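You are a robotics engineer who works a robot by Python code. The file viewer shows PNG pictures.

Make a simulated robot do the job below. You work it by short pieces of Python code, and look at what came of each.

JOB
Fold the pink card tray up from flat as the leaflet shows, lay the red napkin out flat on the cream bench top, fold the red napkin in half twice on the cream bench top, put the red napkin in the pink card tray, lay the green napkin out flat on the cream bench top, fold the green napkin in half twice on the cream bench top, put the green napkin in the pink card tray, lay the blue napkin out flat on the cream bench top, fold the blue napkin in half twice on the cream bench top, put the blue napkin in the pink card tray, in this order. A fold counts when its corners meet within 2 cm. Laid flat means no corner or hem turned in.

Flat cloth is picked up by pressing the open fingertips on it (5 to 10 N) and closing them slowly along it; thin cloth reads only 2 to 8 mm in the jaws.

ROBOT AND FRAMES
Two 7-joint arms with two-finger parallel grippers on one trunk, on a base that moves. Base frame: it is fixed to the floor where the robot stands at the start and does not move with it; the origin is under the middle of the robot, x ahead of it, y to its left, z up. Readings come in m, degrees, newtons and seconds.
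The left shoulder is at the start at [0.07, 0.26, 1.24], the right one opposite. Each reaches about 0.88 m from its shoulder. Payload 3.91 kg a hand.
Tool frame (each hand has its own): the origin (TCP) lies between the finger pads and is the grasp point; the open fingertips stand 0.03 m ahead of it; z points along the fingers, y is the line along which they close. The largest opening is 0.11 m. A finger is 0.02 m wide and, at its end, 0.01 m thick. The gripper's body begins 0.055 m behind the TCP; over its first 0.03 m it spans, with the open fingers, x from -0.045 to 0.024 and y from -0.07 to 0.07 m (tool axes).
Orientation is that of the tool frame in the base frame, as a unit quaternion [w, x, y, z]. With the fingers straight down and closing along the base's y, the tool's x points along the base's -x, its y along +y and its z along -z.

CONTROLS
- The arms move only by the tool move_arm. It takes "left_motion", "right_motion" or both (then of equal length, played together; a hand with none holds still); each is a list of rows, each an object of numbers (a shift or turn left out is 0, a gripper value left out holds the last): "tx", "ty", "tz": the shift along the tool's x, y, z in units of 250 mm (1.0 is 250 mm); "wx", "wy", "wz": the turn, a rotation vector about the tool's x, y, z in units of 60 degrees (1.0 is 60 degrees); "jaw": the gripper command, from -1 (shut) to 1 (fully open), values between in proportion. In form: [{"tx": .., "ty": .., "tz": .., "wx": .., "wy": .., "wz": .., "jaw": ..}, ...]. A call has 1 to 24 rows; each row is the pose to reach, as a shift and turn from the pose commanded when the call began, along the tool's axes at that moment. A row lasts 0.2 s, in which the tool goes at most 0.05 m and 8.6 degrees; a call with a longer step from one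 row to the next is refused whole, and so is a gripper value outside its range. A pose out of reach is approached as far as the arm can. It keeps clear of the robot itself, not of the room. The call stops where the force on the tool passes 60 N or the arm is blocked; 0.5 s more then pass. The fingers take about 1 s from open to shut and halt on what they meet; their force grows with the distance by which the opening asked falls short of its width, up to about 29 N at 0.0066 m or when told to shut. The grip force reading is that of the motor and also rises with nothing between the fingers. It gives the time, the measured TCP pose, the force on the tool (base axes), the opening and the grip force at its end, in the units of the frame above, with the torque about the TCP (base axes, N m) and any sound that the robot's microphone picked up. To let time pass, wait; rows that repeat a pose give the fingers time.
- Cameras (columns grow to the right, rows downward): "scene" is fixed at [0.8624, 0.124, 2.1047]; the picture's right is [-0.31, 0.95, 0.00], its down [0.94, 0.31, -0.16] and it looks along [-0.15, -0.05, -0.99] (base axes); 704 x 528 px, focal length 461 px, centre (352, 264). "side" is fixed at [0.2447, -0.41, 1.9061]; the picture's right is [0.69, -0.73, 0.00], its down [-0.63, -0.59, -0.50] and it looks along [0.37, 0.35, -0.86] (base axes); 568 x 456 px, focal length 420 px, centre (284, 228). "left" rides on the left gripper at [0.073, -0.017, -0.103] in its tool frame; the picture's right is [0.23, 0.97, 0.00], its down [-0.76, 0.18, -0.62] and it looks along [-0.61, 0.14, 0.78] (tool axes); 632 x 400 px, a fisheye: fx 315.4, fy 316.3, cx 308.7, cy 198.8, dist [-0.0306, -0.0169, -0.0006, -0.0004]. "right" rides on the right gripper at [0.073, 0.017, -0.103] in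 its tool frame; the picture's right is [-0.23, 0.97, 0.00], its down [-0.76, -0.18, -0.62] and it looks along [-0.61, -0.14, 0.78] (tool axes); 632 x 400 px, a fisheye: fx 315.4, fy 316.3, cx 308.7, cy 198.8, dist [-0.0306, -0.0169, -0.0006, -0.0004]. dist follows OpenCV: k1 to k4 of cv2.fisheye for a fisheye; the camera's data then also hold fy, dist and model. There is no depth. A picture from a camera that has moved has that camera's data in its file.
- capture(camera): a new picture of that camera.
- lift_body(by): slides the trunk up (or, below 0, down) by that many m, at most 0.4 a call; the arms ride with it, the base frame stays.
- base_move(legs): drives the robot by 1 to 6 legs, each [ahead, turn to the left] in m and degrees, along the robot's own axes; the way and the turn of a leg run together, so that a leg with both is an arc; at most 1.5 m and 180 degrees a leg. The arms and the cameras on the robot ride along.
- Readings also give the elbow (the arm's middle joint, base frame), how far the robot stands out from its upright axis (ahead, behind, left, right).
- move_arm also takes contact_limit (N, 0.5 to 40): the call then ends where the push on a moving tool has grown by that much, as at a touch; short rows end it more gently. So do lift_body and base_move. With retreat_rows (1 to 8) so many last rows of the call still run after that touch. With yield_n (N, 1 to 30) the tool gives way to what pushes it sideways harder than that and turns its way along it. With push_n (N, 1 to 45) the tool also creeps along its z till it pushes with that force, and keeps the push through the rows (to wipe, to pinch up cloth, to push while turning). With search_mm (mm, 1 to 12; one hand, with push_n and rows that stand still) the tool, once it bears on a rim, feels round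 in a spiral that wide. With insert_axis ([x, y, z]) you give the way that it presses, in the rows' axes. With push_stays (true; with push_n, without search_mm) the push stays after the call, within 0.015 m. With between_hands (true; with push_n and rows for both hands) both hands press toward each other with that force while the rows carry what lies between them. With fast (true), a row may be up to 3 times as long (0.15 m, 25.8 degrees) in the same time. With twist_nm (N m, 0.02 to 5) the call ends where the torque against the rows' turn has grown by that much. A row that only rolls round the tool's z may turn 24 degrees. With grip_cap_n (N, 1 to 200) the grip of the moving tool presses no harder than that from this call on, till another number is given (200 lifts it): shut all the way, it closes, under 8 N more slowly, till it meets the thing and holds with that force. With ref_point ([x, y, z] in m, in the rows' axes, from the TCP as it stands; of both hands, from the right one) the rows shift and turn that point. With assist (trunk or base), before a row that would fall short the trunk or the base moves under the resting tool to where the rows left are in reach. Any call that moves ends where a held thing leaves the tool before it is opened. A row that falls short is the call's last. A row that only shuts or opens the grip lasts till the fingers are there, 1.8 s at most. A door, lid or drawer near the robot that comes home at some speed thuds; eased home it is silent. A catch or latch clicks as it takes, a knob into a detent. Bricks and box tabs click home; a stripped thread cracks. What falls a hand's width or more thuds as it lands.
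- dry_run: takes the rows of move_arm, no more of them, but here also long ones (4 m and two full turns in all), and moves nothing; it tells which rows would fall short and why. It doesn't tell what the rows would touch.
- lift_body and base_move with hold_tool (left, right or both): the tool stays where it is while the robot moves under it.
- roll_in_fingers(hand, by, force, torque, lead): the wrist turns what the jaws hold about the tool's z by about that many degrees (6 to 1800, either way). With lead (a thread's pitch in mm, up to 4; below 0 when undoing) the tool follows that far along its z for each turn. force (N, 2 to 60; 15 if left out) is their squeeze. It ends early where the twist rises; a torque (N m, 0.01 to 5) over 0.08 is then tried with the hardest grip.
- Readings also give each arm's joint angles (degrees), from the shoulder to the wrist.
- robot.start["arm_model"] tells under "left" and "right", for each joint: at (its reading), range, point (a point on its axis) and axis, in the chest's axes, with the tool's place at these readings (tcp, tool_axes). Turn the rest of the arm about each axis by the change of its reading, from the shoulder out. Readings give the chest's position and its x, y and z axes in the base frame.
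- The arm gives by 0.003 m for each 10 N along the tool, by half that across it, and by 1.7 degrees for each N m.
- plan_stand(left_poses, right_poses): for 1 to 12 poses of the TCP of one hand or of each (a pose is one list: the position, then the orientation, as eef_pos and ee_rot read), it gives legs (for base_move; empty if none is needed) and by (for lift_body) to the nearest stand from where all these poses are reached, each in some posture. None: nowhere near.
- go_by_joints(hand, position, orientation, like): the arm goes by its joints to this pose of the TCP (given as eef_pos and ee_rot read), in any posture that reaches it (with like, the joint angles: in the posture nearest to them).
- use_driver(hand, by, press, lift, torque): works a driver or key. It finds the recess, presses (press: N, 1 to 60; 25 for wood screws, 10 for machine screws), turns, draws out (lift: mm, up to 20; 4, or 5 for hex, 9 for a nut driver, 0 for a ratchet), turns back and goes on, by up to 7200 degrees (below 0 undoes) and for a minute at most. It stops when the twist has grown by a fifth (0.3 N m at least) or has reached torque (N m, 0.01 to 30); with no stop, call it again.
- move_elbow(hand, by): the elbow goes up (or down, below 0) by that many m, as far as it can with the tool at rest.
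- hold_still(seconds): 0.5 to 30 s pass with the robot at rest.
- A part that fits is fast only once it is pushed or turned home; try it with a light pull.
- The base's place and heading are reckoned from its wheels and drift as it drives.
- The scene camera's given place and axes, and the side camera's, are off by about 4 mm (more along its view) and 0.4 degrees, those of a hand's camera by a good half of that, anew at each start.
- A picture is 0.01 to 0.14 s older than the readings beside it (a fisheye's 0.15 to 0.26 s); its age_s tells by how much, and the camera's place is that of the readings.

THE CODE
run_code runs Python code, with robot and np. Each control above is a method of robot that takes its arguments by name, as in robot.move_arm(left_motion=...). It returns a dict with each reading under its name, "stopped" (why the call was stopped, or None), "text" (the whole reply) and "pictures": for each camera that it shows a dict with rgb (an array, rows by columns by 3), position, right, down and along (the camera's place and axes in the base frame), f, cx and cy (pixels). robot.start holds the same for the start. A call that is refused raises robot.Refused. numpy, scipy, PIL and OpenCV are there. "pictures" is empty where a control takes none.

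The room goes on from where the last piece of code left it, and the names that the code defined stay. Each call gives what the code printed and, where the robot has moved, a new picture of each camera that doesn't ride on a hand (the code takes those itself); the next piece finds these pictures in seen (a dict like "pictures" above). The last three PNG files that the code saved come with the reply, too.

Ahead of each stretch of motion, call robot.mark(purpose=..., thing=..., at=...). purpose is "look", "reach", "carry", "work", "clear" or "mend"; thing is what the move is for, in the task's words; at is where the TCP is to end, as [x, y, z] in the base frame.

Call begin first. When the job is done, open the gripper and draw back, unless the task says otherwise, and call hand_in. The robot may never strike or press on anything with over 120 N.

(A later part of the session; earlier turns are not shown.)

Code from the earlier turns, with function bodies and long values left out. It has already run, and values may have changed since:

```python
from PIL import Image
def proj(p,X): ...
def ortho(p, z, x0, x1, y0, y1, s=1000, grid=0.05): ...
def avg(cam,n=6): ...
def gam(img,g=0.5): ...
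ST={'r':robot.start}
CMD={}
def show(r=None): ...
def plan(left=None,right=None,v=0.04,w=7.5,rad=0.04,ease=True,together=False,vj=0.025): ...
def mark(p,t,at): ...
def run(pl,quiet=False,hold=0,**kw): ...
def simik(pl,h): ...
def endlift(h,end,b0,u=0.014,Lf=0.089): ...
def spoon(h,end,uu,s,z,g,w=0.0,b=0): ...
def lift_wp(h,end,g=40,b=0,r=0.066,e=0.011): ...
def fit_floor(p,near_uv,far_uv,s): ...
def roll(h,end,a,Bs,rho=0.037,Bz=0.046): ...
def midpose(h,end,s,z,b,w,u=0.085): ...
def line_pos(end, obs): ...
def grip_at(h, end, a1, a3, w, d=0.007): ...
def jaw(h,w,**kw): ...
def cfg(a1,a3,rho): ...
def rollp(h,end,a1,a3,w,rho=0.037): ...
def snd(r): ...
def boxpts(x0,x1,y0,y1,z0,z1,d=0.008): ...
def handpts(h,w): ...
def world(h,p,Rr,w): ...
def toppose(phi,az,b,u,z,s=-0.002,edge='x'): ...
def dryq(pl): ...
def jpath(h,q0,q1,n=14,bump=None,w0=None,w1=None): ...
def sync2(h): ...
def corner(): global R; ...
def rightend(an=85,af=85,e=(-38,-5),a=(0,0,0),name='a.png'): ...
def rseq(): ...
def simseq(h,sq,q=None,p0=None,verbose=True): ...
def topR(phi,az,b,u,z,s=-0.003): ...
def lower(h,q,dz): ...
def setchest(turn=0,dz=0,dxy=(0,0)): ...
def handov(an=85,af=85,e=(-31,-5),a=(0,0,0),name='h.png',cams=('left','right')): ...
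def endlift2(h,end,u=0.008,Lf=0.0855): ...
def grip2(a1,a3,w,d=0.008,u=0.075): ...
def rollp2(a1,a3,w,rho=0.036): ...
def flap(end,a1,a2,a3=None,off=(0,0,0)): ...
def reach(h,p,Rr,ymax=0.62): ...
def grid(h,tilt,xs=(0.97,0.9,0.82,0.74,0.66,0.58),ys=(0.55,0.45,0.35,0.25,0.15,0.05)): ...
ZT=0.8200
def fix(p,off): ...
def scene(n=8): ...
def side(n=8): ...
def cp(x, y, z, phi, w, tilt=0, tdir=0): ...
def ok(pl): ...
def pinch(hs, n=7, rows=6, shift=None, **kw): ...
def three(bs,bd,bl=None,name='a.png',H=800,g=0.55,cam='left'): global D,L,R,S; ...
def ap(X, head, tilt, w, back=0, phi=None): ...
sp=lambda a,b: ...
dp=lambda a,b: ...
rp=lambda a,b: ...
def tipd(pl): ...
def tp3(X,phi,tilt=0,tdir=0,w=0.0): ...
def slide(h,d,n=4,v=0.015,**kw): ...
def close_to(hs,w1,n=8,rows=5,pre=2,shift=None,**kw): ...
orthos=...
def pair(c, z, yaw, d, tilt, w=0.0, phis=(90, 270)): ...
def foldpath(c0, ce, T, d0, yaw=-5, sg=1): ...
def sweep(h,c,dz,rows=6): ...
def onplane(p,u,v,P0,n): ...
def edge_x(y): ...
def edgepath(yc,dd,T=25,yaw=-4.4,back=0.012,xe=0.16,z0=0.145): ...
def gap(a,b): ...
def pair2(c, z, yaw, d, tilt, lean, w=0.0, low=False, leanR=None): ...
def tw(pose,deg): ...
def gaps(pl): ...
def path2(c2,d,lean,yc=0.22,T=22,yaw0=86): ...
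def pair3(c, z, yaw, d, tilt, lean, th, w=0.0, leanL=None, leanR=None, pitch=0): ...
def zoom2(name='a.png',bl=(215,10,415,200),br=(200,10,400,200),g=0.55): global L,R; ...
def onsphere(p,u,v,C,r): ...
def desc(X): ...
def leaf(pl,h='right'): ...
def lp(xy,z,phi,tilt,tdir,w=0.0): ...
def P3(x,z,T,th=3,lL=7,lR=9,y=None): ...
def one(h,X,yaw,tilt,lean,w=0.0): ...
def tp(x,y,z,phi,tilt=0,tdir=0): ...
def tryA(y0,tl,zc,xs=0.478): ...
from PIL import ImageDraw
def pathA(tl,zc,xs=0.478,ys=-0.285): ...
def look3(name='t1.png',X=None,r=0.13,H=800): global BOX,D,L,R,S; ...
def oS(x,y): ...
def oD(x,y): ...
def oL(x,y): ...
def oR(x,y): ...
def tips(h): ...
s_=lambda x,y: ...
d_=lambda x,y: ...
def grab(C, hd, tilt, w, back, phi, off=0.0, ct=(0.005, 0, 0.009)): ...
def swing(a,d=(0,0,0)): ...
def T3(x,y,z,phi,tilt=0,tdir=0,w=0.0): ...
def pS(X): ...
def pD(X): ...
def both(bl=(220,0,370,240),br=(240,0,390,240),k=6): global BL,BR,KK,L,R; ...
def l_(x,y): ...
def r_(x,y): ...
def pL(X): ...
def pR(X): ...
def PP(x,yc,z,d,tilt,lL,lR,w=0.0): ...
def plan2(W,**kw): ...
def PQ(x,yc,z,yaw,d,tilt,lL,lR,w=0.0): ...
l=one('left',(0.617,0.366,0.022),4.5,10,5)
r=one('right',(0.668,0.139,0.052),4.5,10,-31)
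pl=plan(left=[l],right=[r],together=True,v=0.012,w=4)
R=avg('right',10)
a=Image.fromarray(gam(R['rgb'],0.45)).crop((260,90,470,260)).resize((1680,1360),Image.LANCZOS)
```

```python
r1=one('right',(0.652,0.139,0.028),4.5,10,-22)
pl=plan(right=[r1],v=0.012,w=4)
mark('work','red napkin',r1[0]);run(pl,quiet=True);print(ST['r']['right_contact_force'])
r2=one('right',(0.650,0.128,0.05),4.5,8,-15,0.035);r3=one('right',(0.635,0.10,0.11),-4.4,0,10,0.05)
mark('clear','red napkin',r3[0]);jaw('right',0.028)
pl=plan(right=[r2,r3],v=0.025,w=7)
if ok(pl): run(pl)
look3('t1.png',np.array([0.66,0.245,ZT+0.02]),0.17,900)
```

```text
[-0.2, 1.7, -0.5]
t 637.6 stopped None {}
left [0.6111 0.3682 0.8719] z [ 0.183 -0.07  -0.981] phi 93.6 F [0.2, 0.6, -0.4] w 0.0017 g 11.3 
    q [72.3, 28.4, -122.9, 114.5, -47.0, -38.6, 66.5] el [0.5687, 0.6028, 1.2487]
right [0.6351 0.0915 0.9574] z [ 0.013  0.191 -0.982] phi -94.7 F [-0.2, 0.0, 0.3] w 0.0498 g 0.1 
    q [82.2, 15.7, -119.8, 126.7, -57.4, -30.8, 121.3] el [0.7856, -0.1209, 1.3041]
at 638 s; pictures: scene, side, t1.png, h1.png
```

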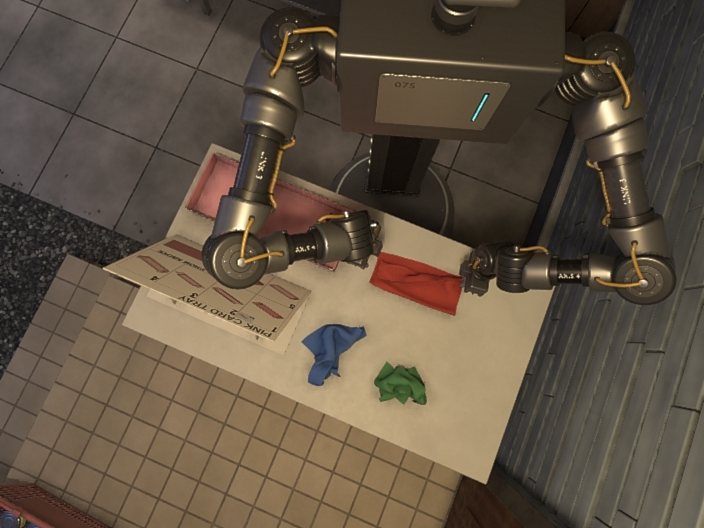

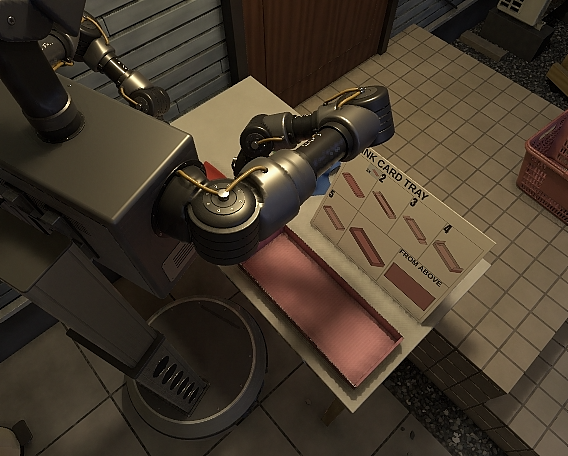

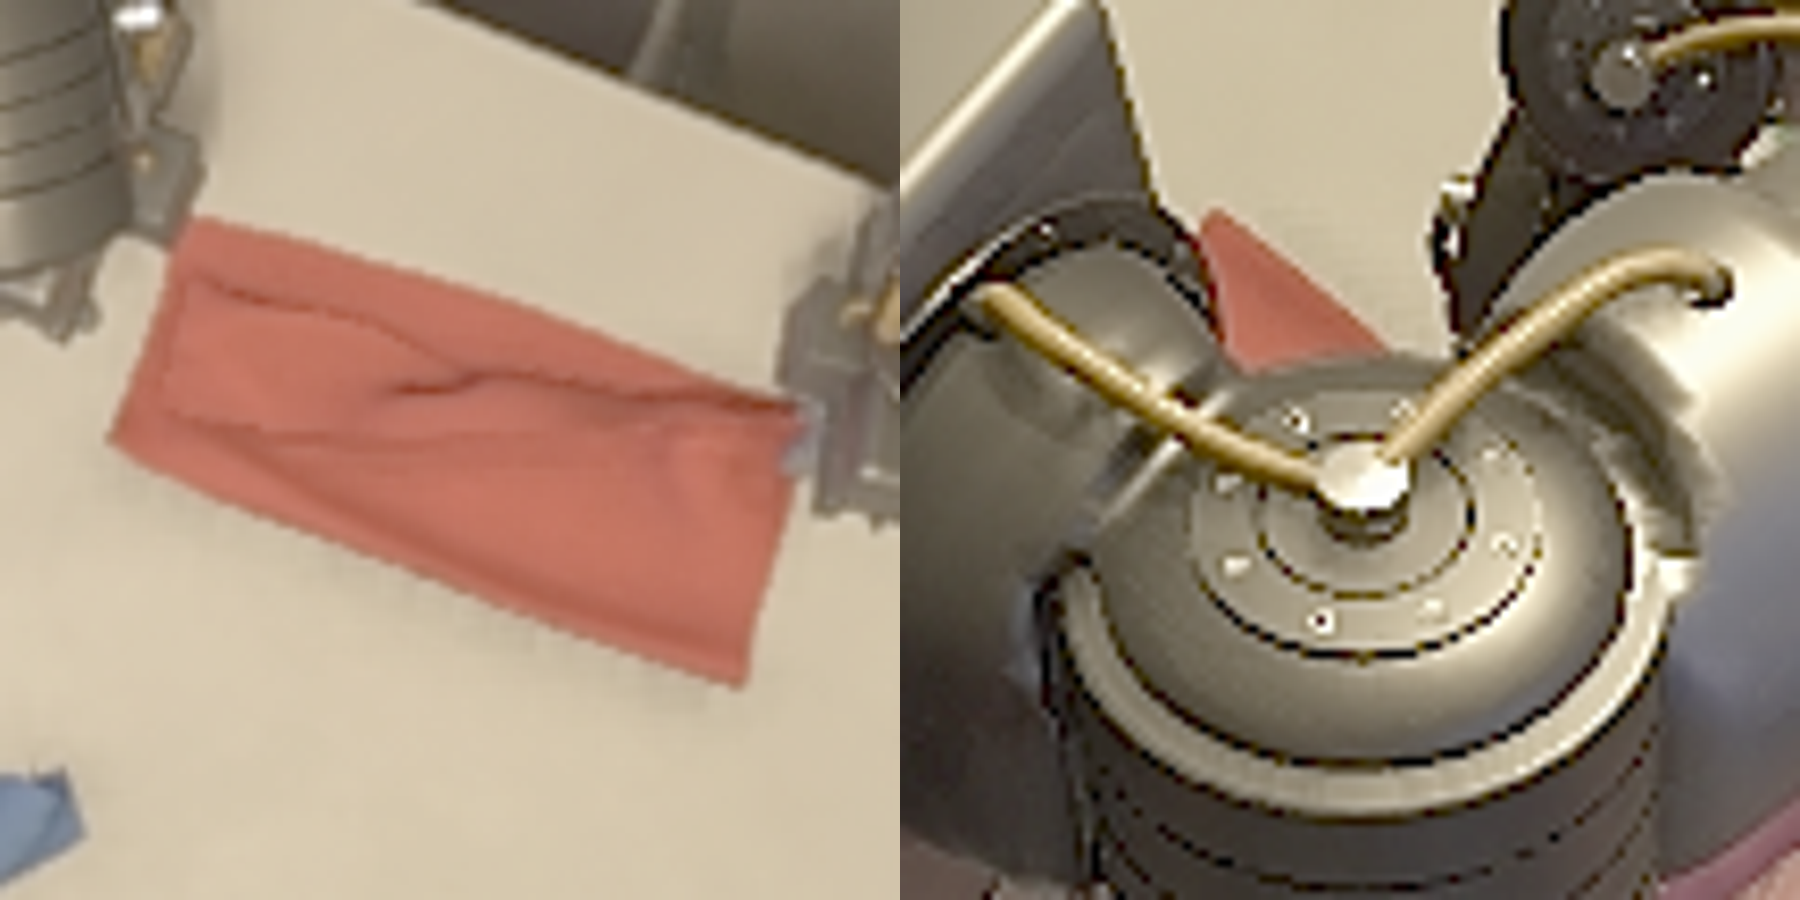

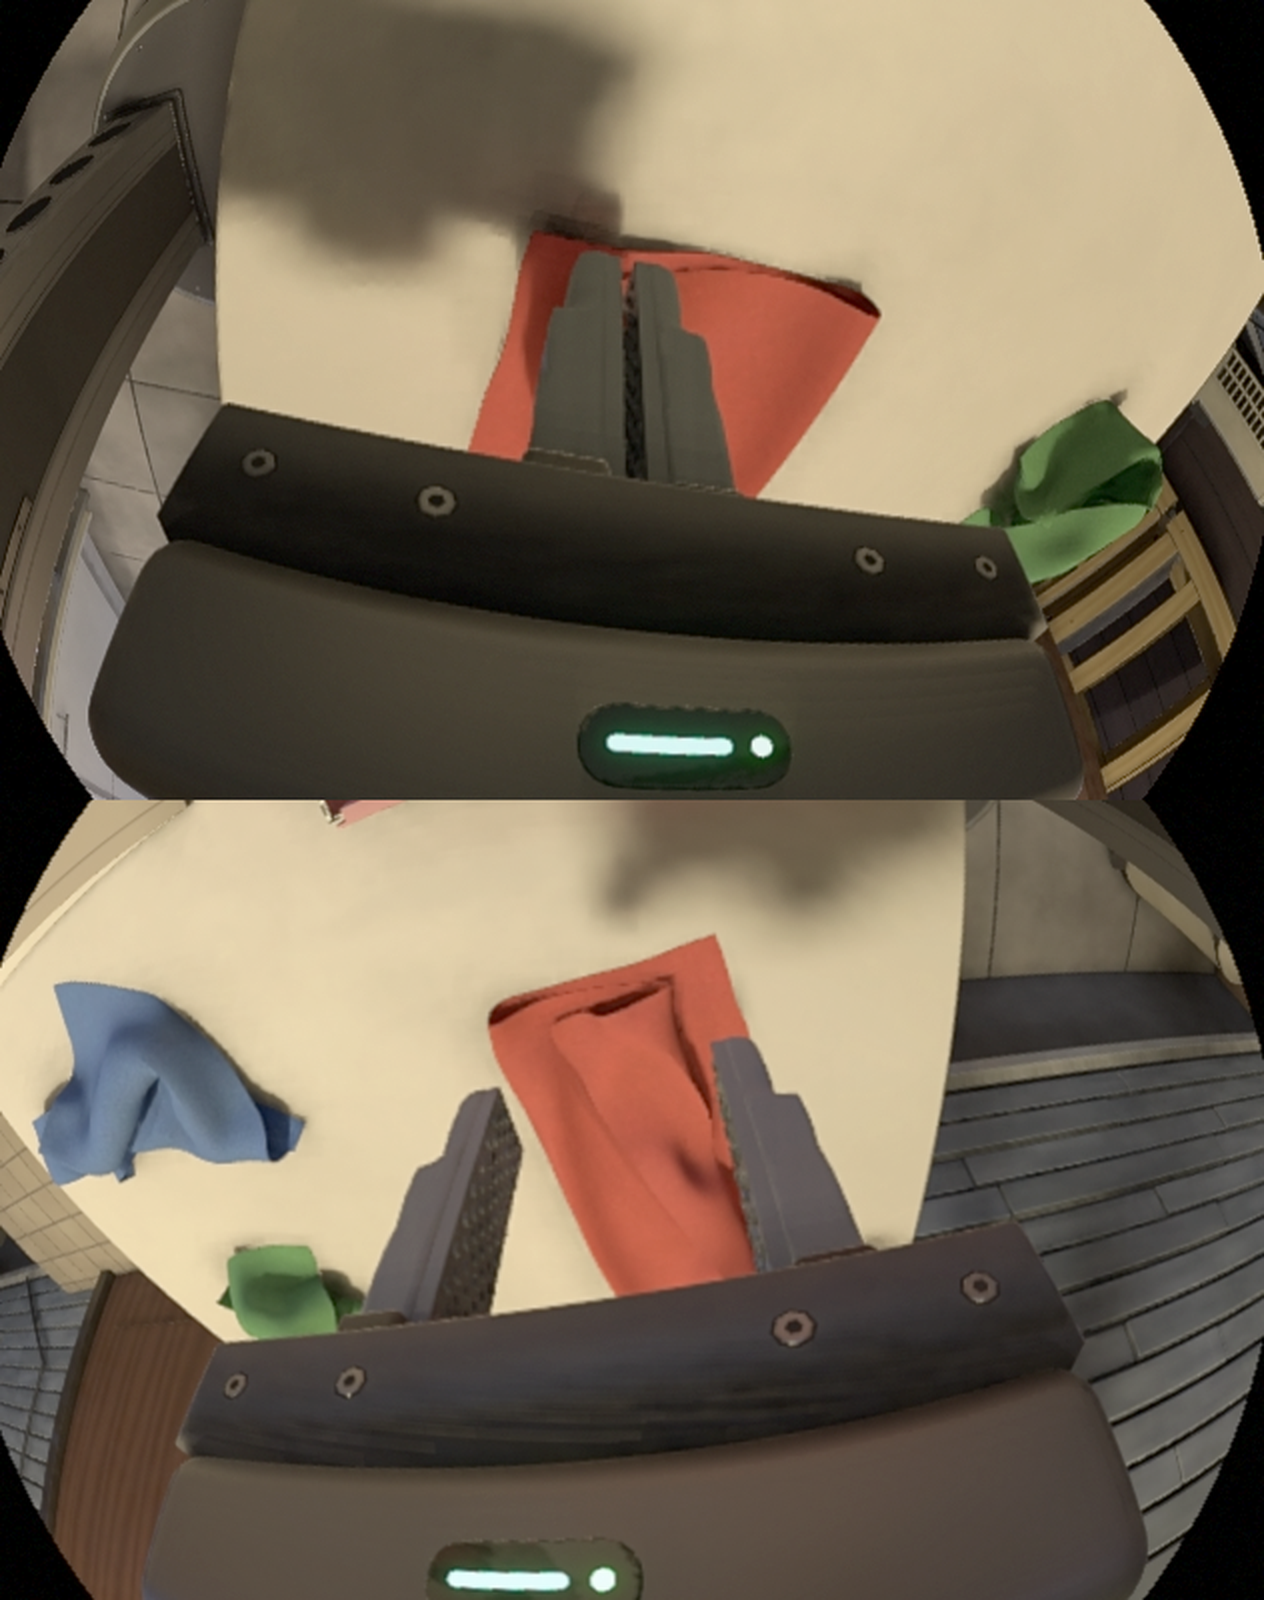

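```python
R=avg('right',12)
a=Image.fromarray(gam(R['rgb'],0.6)).crop((230,55,400,255)).resize((1360,1600),Image.LANCZOS);a.save('h1.png')
S=scene(10);q=dict(S);g=S['rgb'].astype(float)[...,0];g=np.clip((g-90)/(190-90),0,1)*255;q['rgb']=np.dstack([g]*3).astype(np.uint8)
im1=ortho(q,ZT+0.004,0.57,0.75,0.09,0.39,5000)
q=dict(R);g=R['rgb'].astype(float)[...,0];g=np.clip((g-90)/(215-90),0,1)*255;q['rgb']=np.dstack([g]*3).astype(np.uint8)
im2=ortho(q,ZT+0.004,0.57,0.75,0.09,0.39,5000)
print(im1.size)
im=Image.new('RGB',(im1.width,im1.height*2));im.paste(im1,(0,0));im.paste(im2,(0,im1.height));im.save('a.png')
```

```text
(1500, 900)
at 638 s; pictures: h1.png, a.png
```

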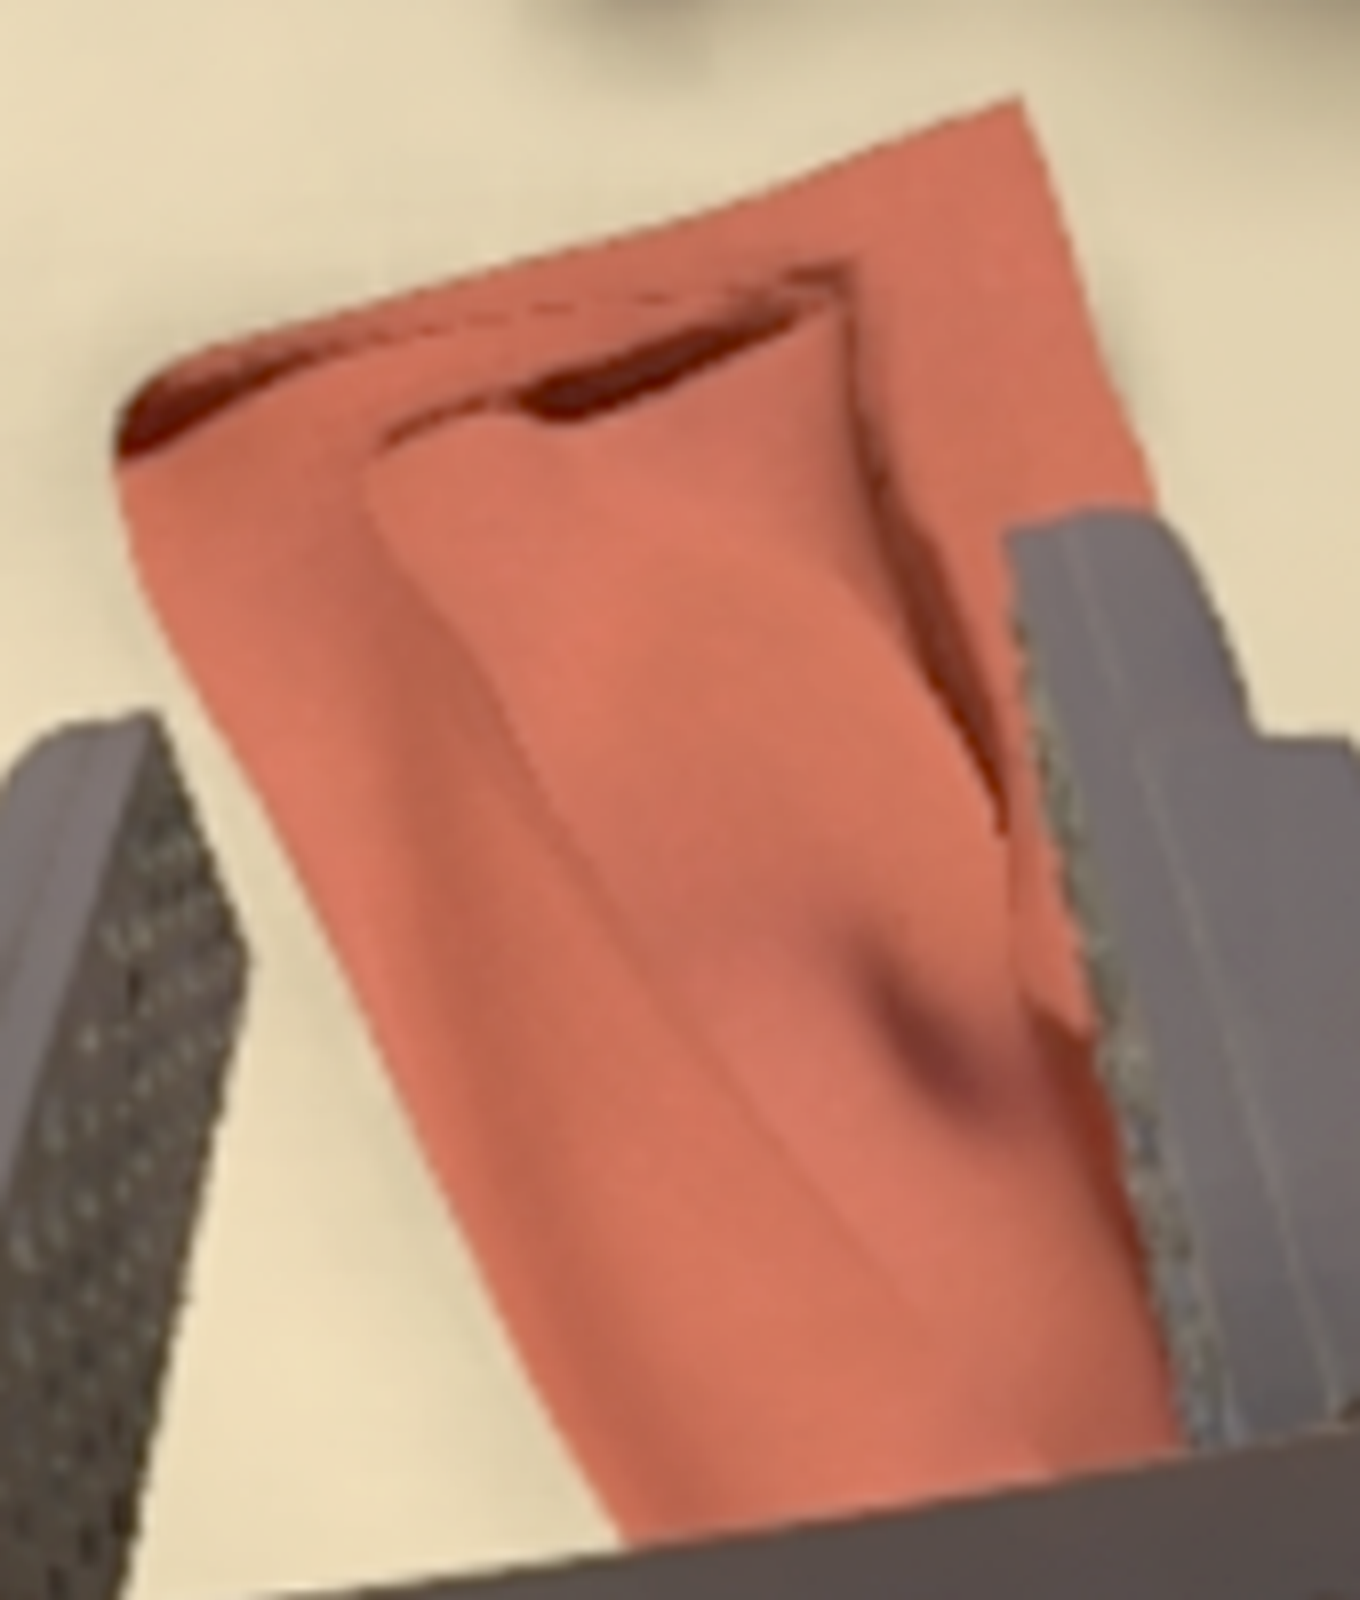

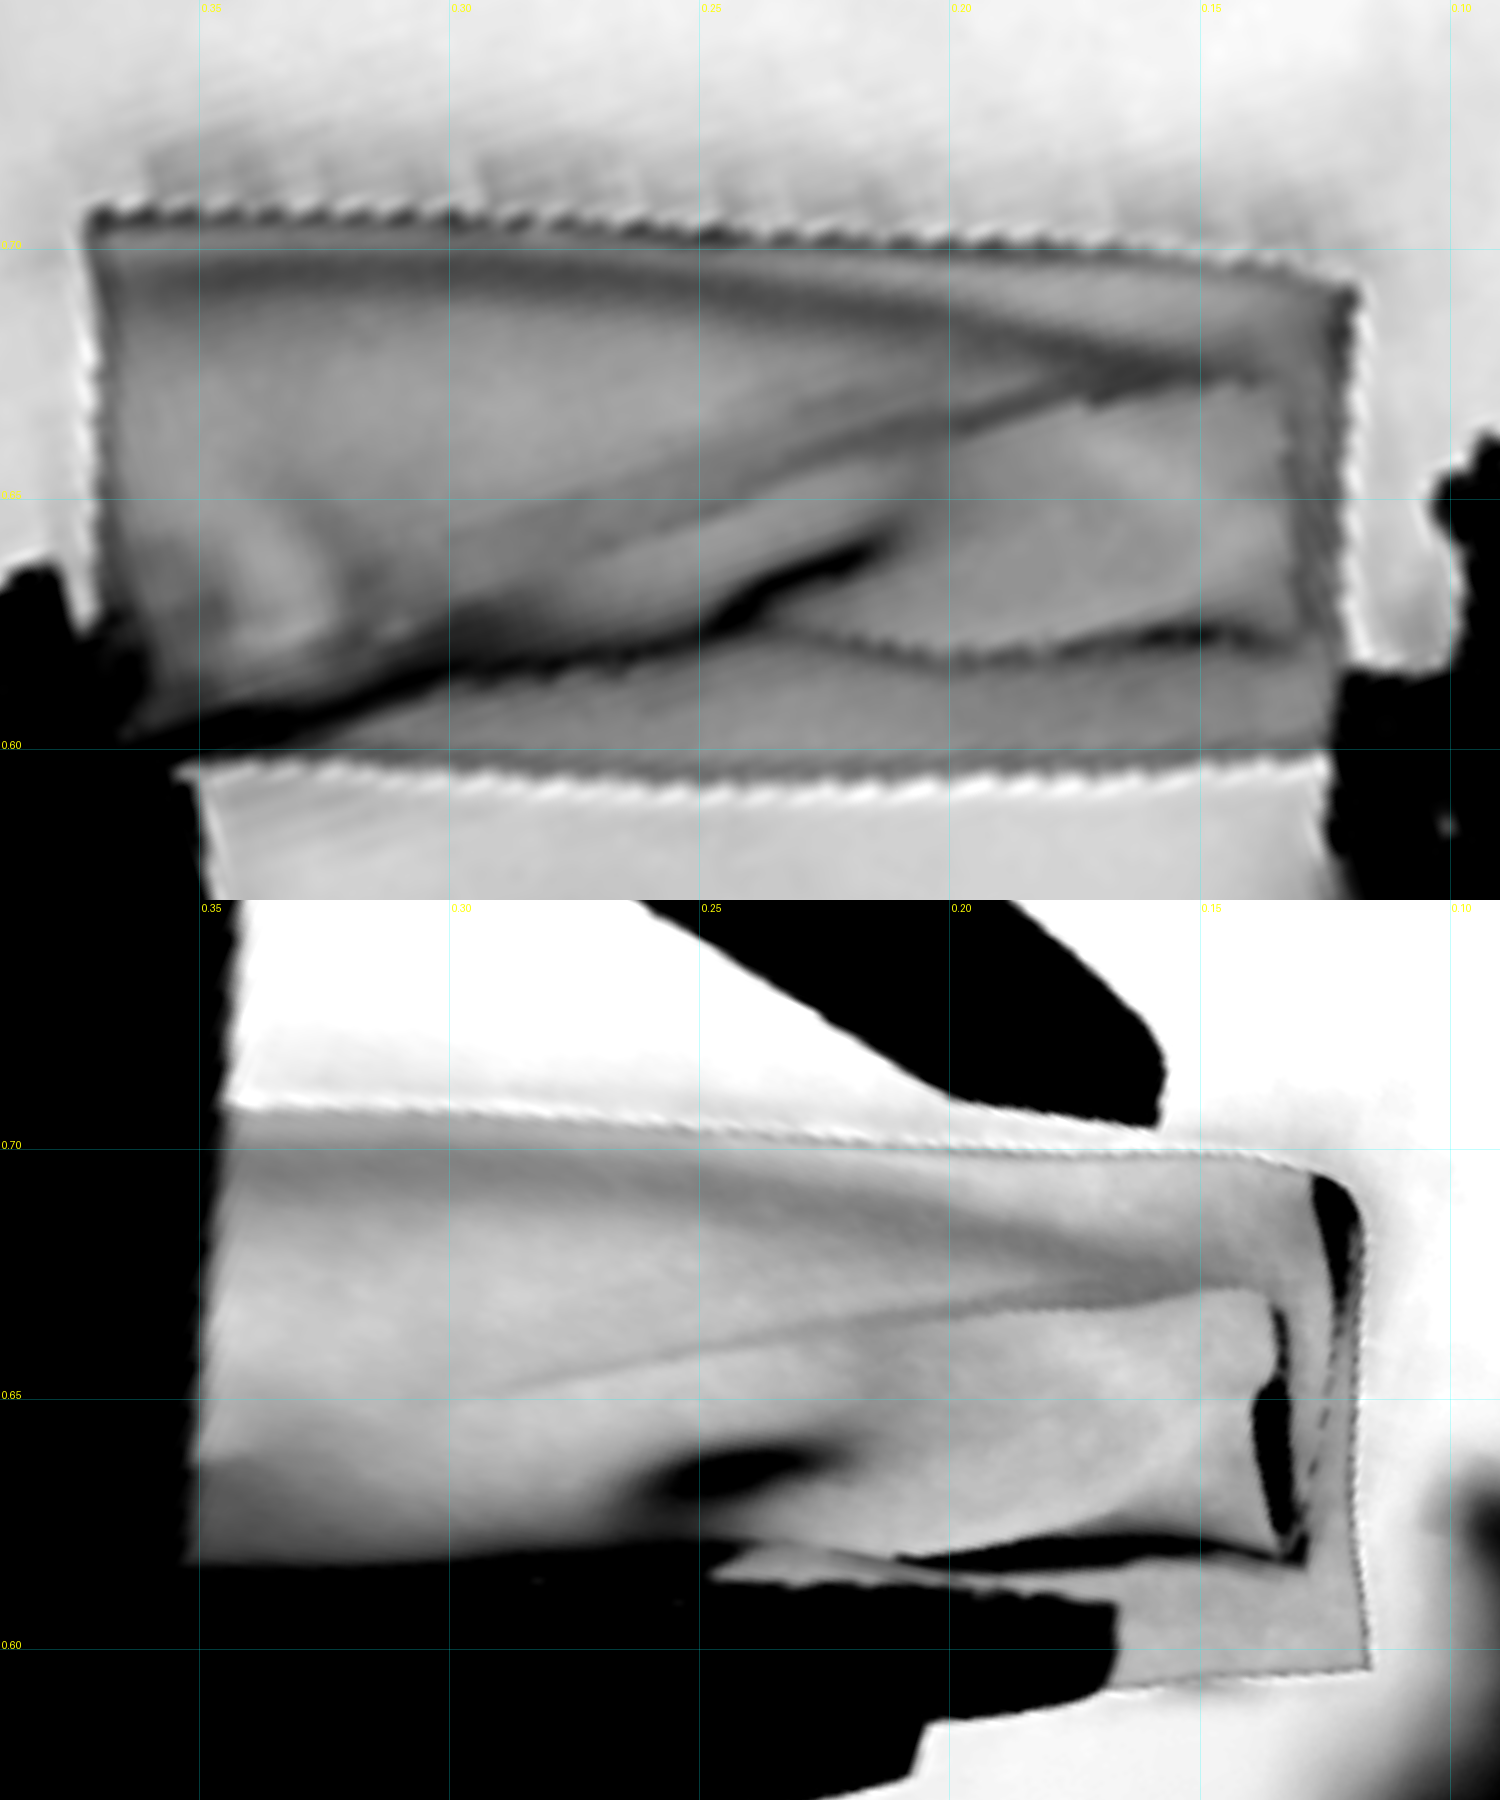

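```python
r1=cp(0.660,0.146,0.022,270,0.026)
pl=plan(left=[tuple(CMD['left'])],right=[cp(0.652,0.135,0.06,268,0.035),r1],v=0.025,w=7);print(gaps(pl))
pl={'right':pl['right']}
if ok(pl):
    mark('mend','red napkin',r1[0]);run(pl)
R=avg('right',10)
a=Image.fromarray(gam(R['rgb'],0.55)).crop((200,60,440,260)).resize((1440,1200),Image.LANCZOS);d=ImageDraw.Draw(a)
for X in ([0.672,0.135],[0.675,0.136],[0.675,0.156],[0.645,0.136],[0.645,0.156]):
    u,v=proj(R,np.array(X+[ZT+0.006]));u=(u-200)*6;v=(v-60)*6;d.ellipse([u-5,v-5,u+5,v+5],outline='cyan')
a.save('h1.png');print(tips('right'))
```

```text
0.135
t 639.7 stopped None {}
left [0.6111 0.3683 0.8718] z [ 0.183 -0.07  -0.981] phi 93.6 F [0.1, -0.2, -0.6] w 0.0017 g 11.9 
    q [72.1, 28.4, -123.0, 114.3, -46.8, -38.6, 66.2] el [0.5688, 0.6067, 1.2519]
right [0.66   0.1447 0.8702] z [-0.001  0.016 -1.   ] phi -90.3 F [-0.5, -0.5, 0.3] w 0.0255 g 0.0 
    q [74.9, 2.1, -123.3, 99.0, -57.6, -20.3, 109.2] el [0.7606, -0.034, 1.2572]
[0.66   0.1452 0.8402]
at 640 s; pictures: scene, side, h1.png
```

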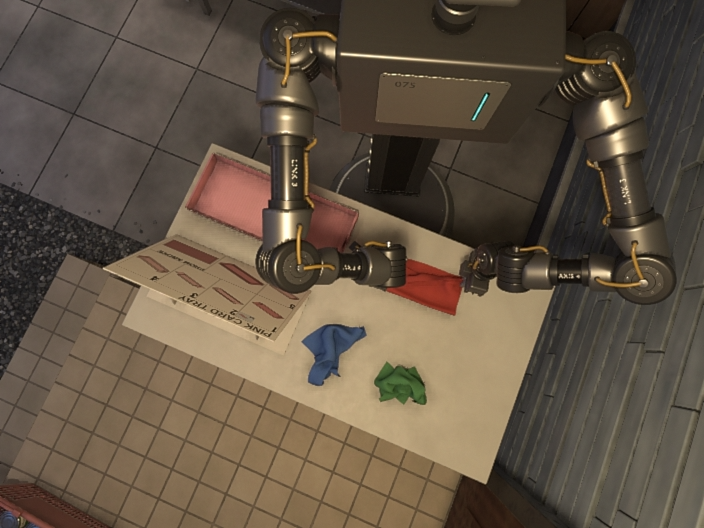

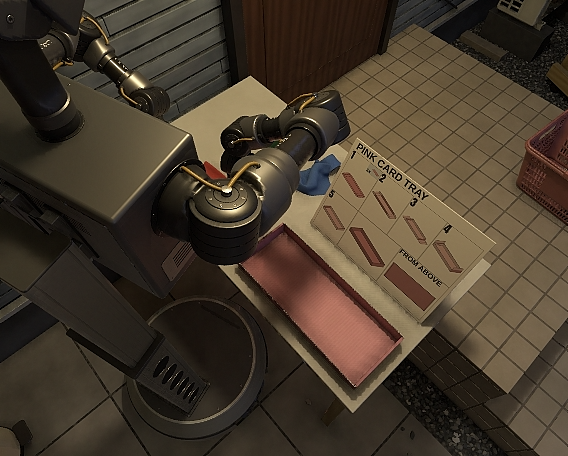

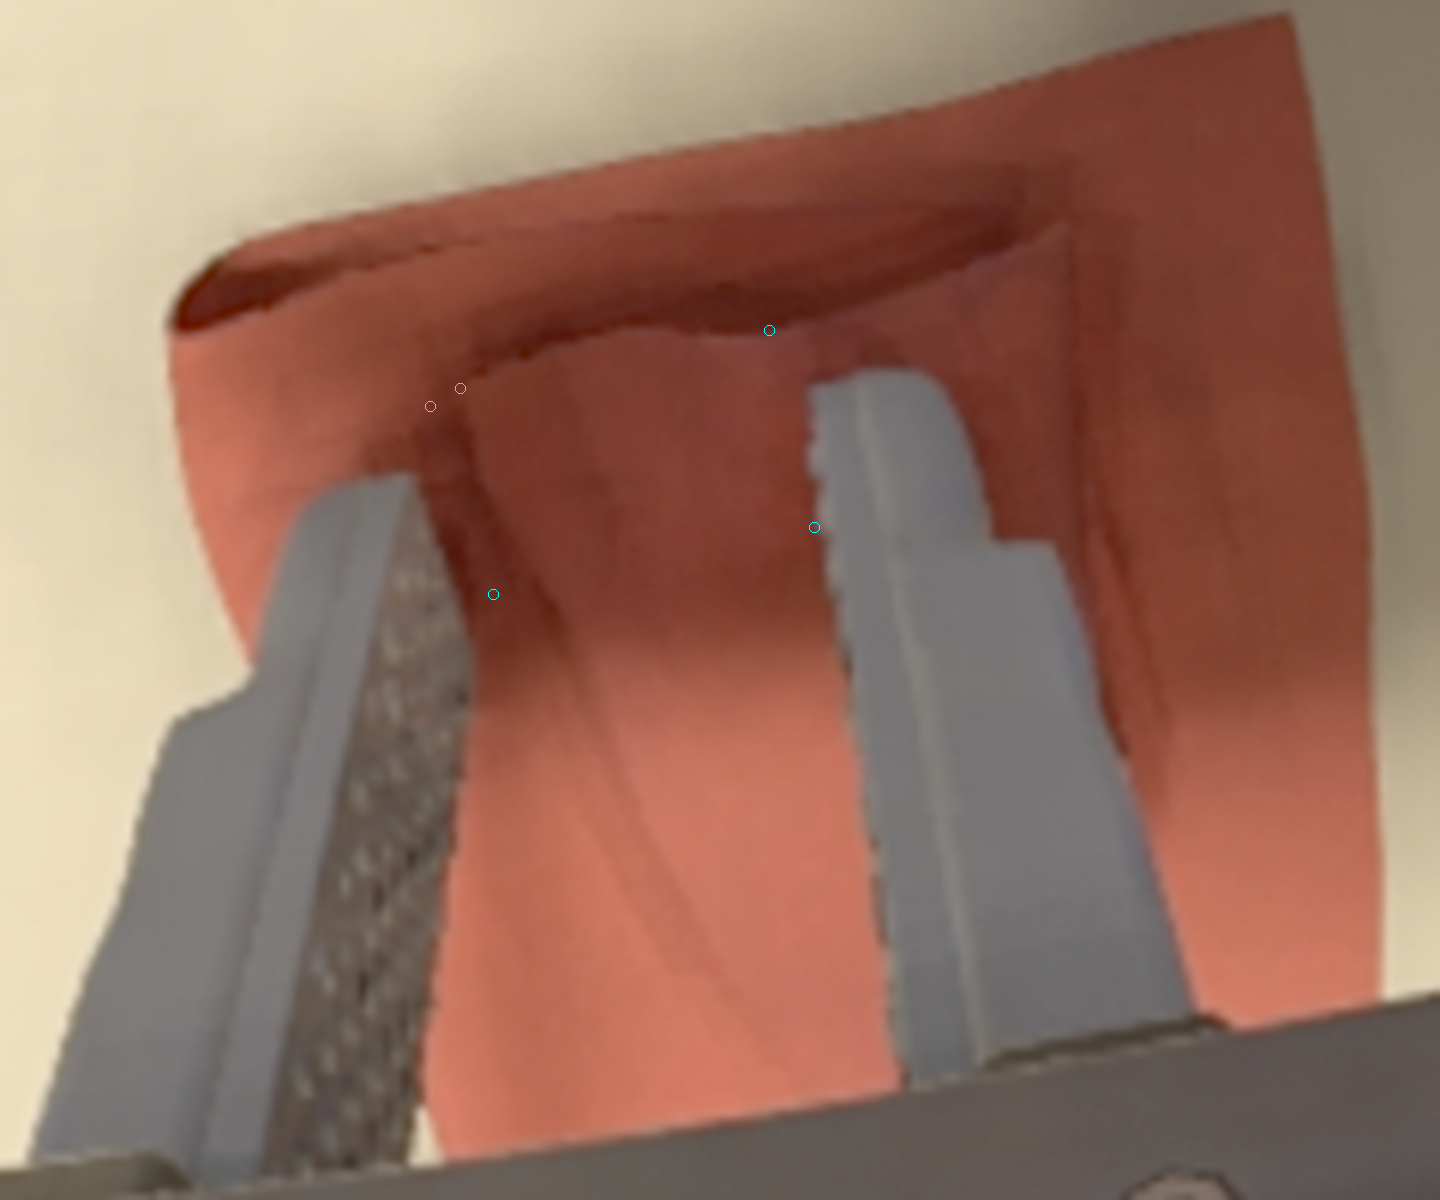

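```python
mark('mend','red napkin',cp(0.672,0.145,0.004,270,0.0)[0])
run(plan(right=[cp(0.6595,0.1455,0.0065,270,0.026)],v=0.012),quiet=True);print(ST['r']['right_contact_force'])
pinch('right',7,5,shift={'right':[0.012,0,0]});show()
R=avg('right',8)
Image.fromarray(gam(R['rgb'],0.5)).crop((200,60,440,260)).resize((1440,1200),Image.LANCZOS).save('h1.png');print(tips('right'))
```

```text
[0.3, -0.7, 0.1]
t 642.6 stopped None {}
left [0.6106 0.3682 0.8719] z [ 0.184 -0.068 -0.981] phi 93.7 F [-0.5, 0.2, -0.5] w 0.0017 g 11.5 
    q [72.1, 28.4, -123.0, 114.3, -46.8, -38.6, 66.2] el [0.5688, 0.6067, 1.2519]
right [0.6701 0.1455 0.8521] z [-0.004  0.018 -1.   ] phi -90.2 F [-2.2, -0.6, 7.1] w 0.0001 g 1.5 
    q [73.1, 2.6, -123.7, 94.3, -55.5, -19.2, 104.4] el [0.7582, -0.0382, 1.2447]
[0.67   0.1461 0.8221]
at 643 s; pictures: scene, side, h1.png
```

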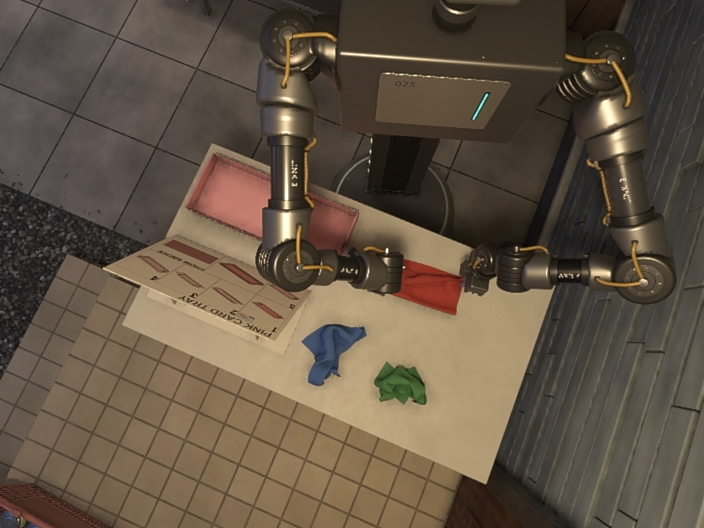

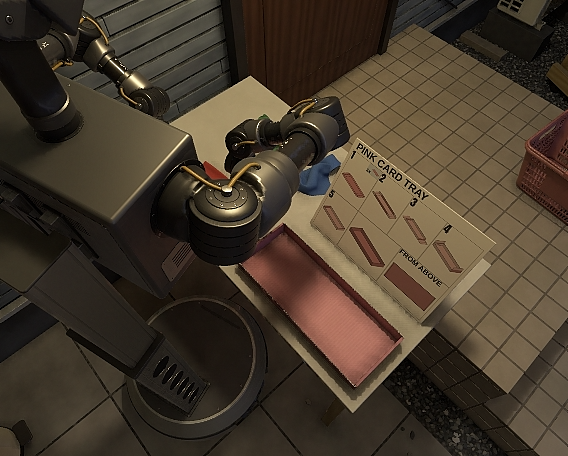

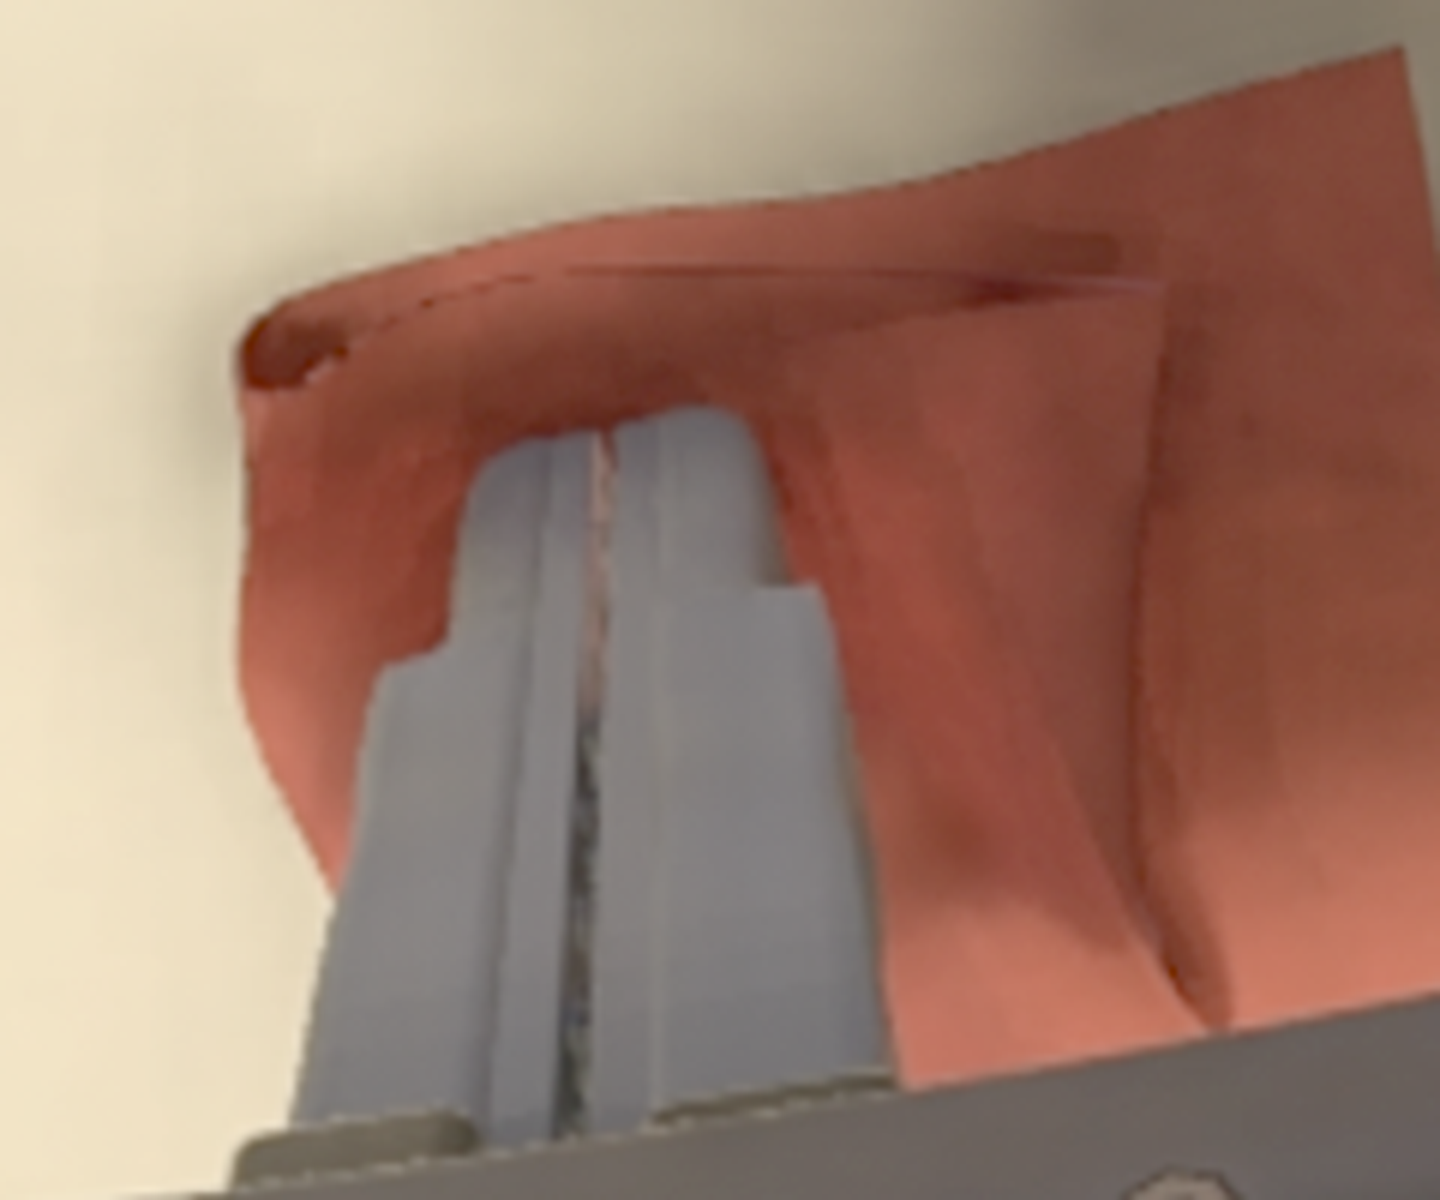

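```python
jaw('right',0,grip_cap_n=25);print(ST['r']['right_width'],ST['r']['right_finger_force'])
W=[(one('left',(0.635,0.365,0.045),2,6,3),one('right',(0.672,0.143,0.045),1,0,0))]
pl=plan2(W,v=0.015,w=4)
if ok(pl):
    mark('mend','red napkin',W[-1][1][0]);run(pl)
look3('t1.png',np.array([0.66,0.245,ZT+0.02]),0.17,900)
```

```text
0.0 1.5
t 644.5 stopped None {}
left [0.6311 0.3664 0.8953] z [ 0.105 -0.044 -0.993] phi 91.6 F [0.0, -0.3, -0.1] w 0.0017 g 11.8 
    q [76.7, 25.1, -121.3, 112.2, -54.1, -29.4, 69.8] el [0.5901, 0.588, 1.2754]
right [0.6732 0.1413 0.8955] z [ 0.001  0.001 -1.   ] phi -89.2 F [0.2, 0.3, 0.8] w 0.0 g 0.0 
    q [77.7, 3.3, -120.9, 100.8, -60.7, -17.9, 109.0] el [0.7668, -0.041, 1.2789]
at 645 s; pictures: scene, side, t1.png, h1.png
```

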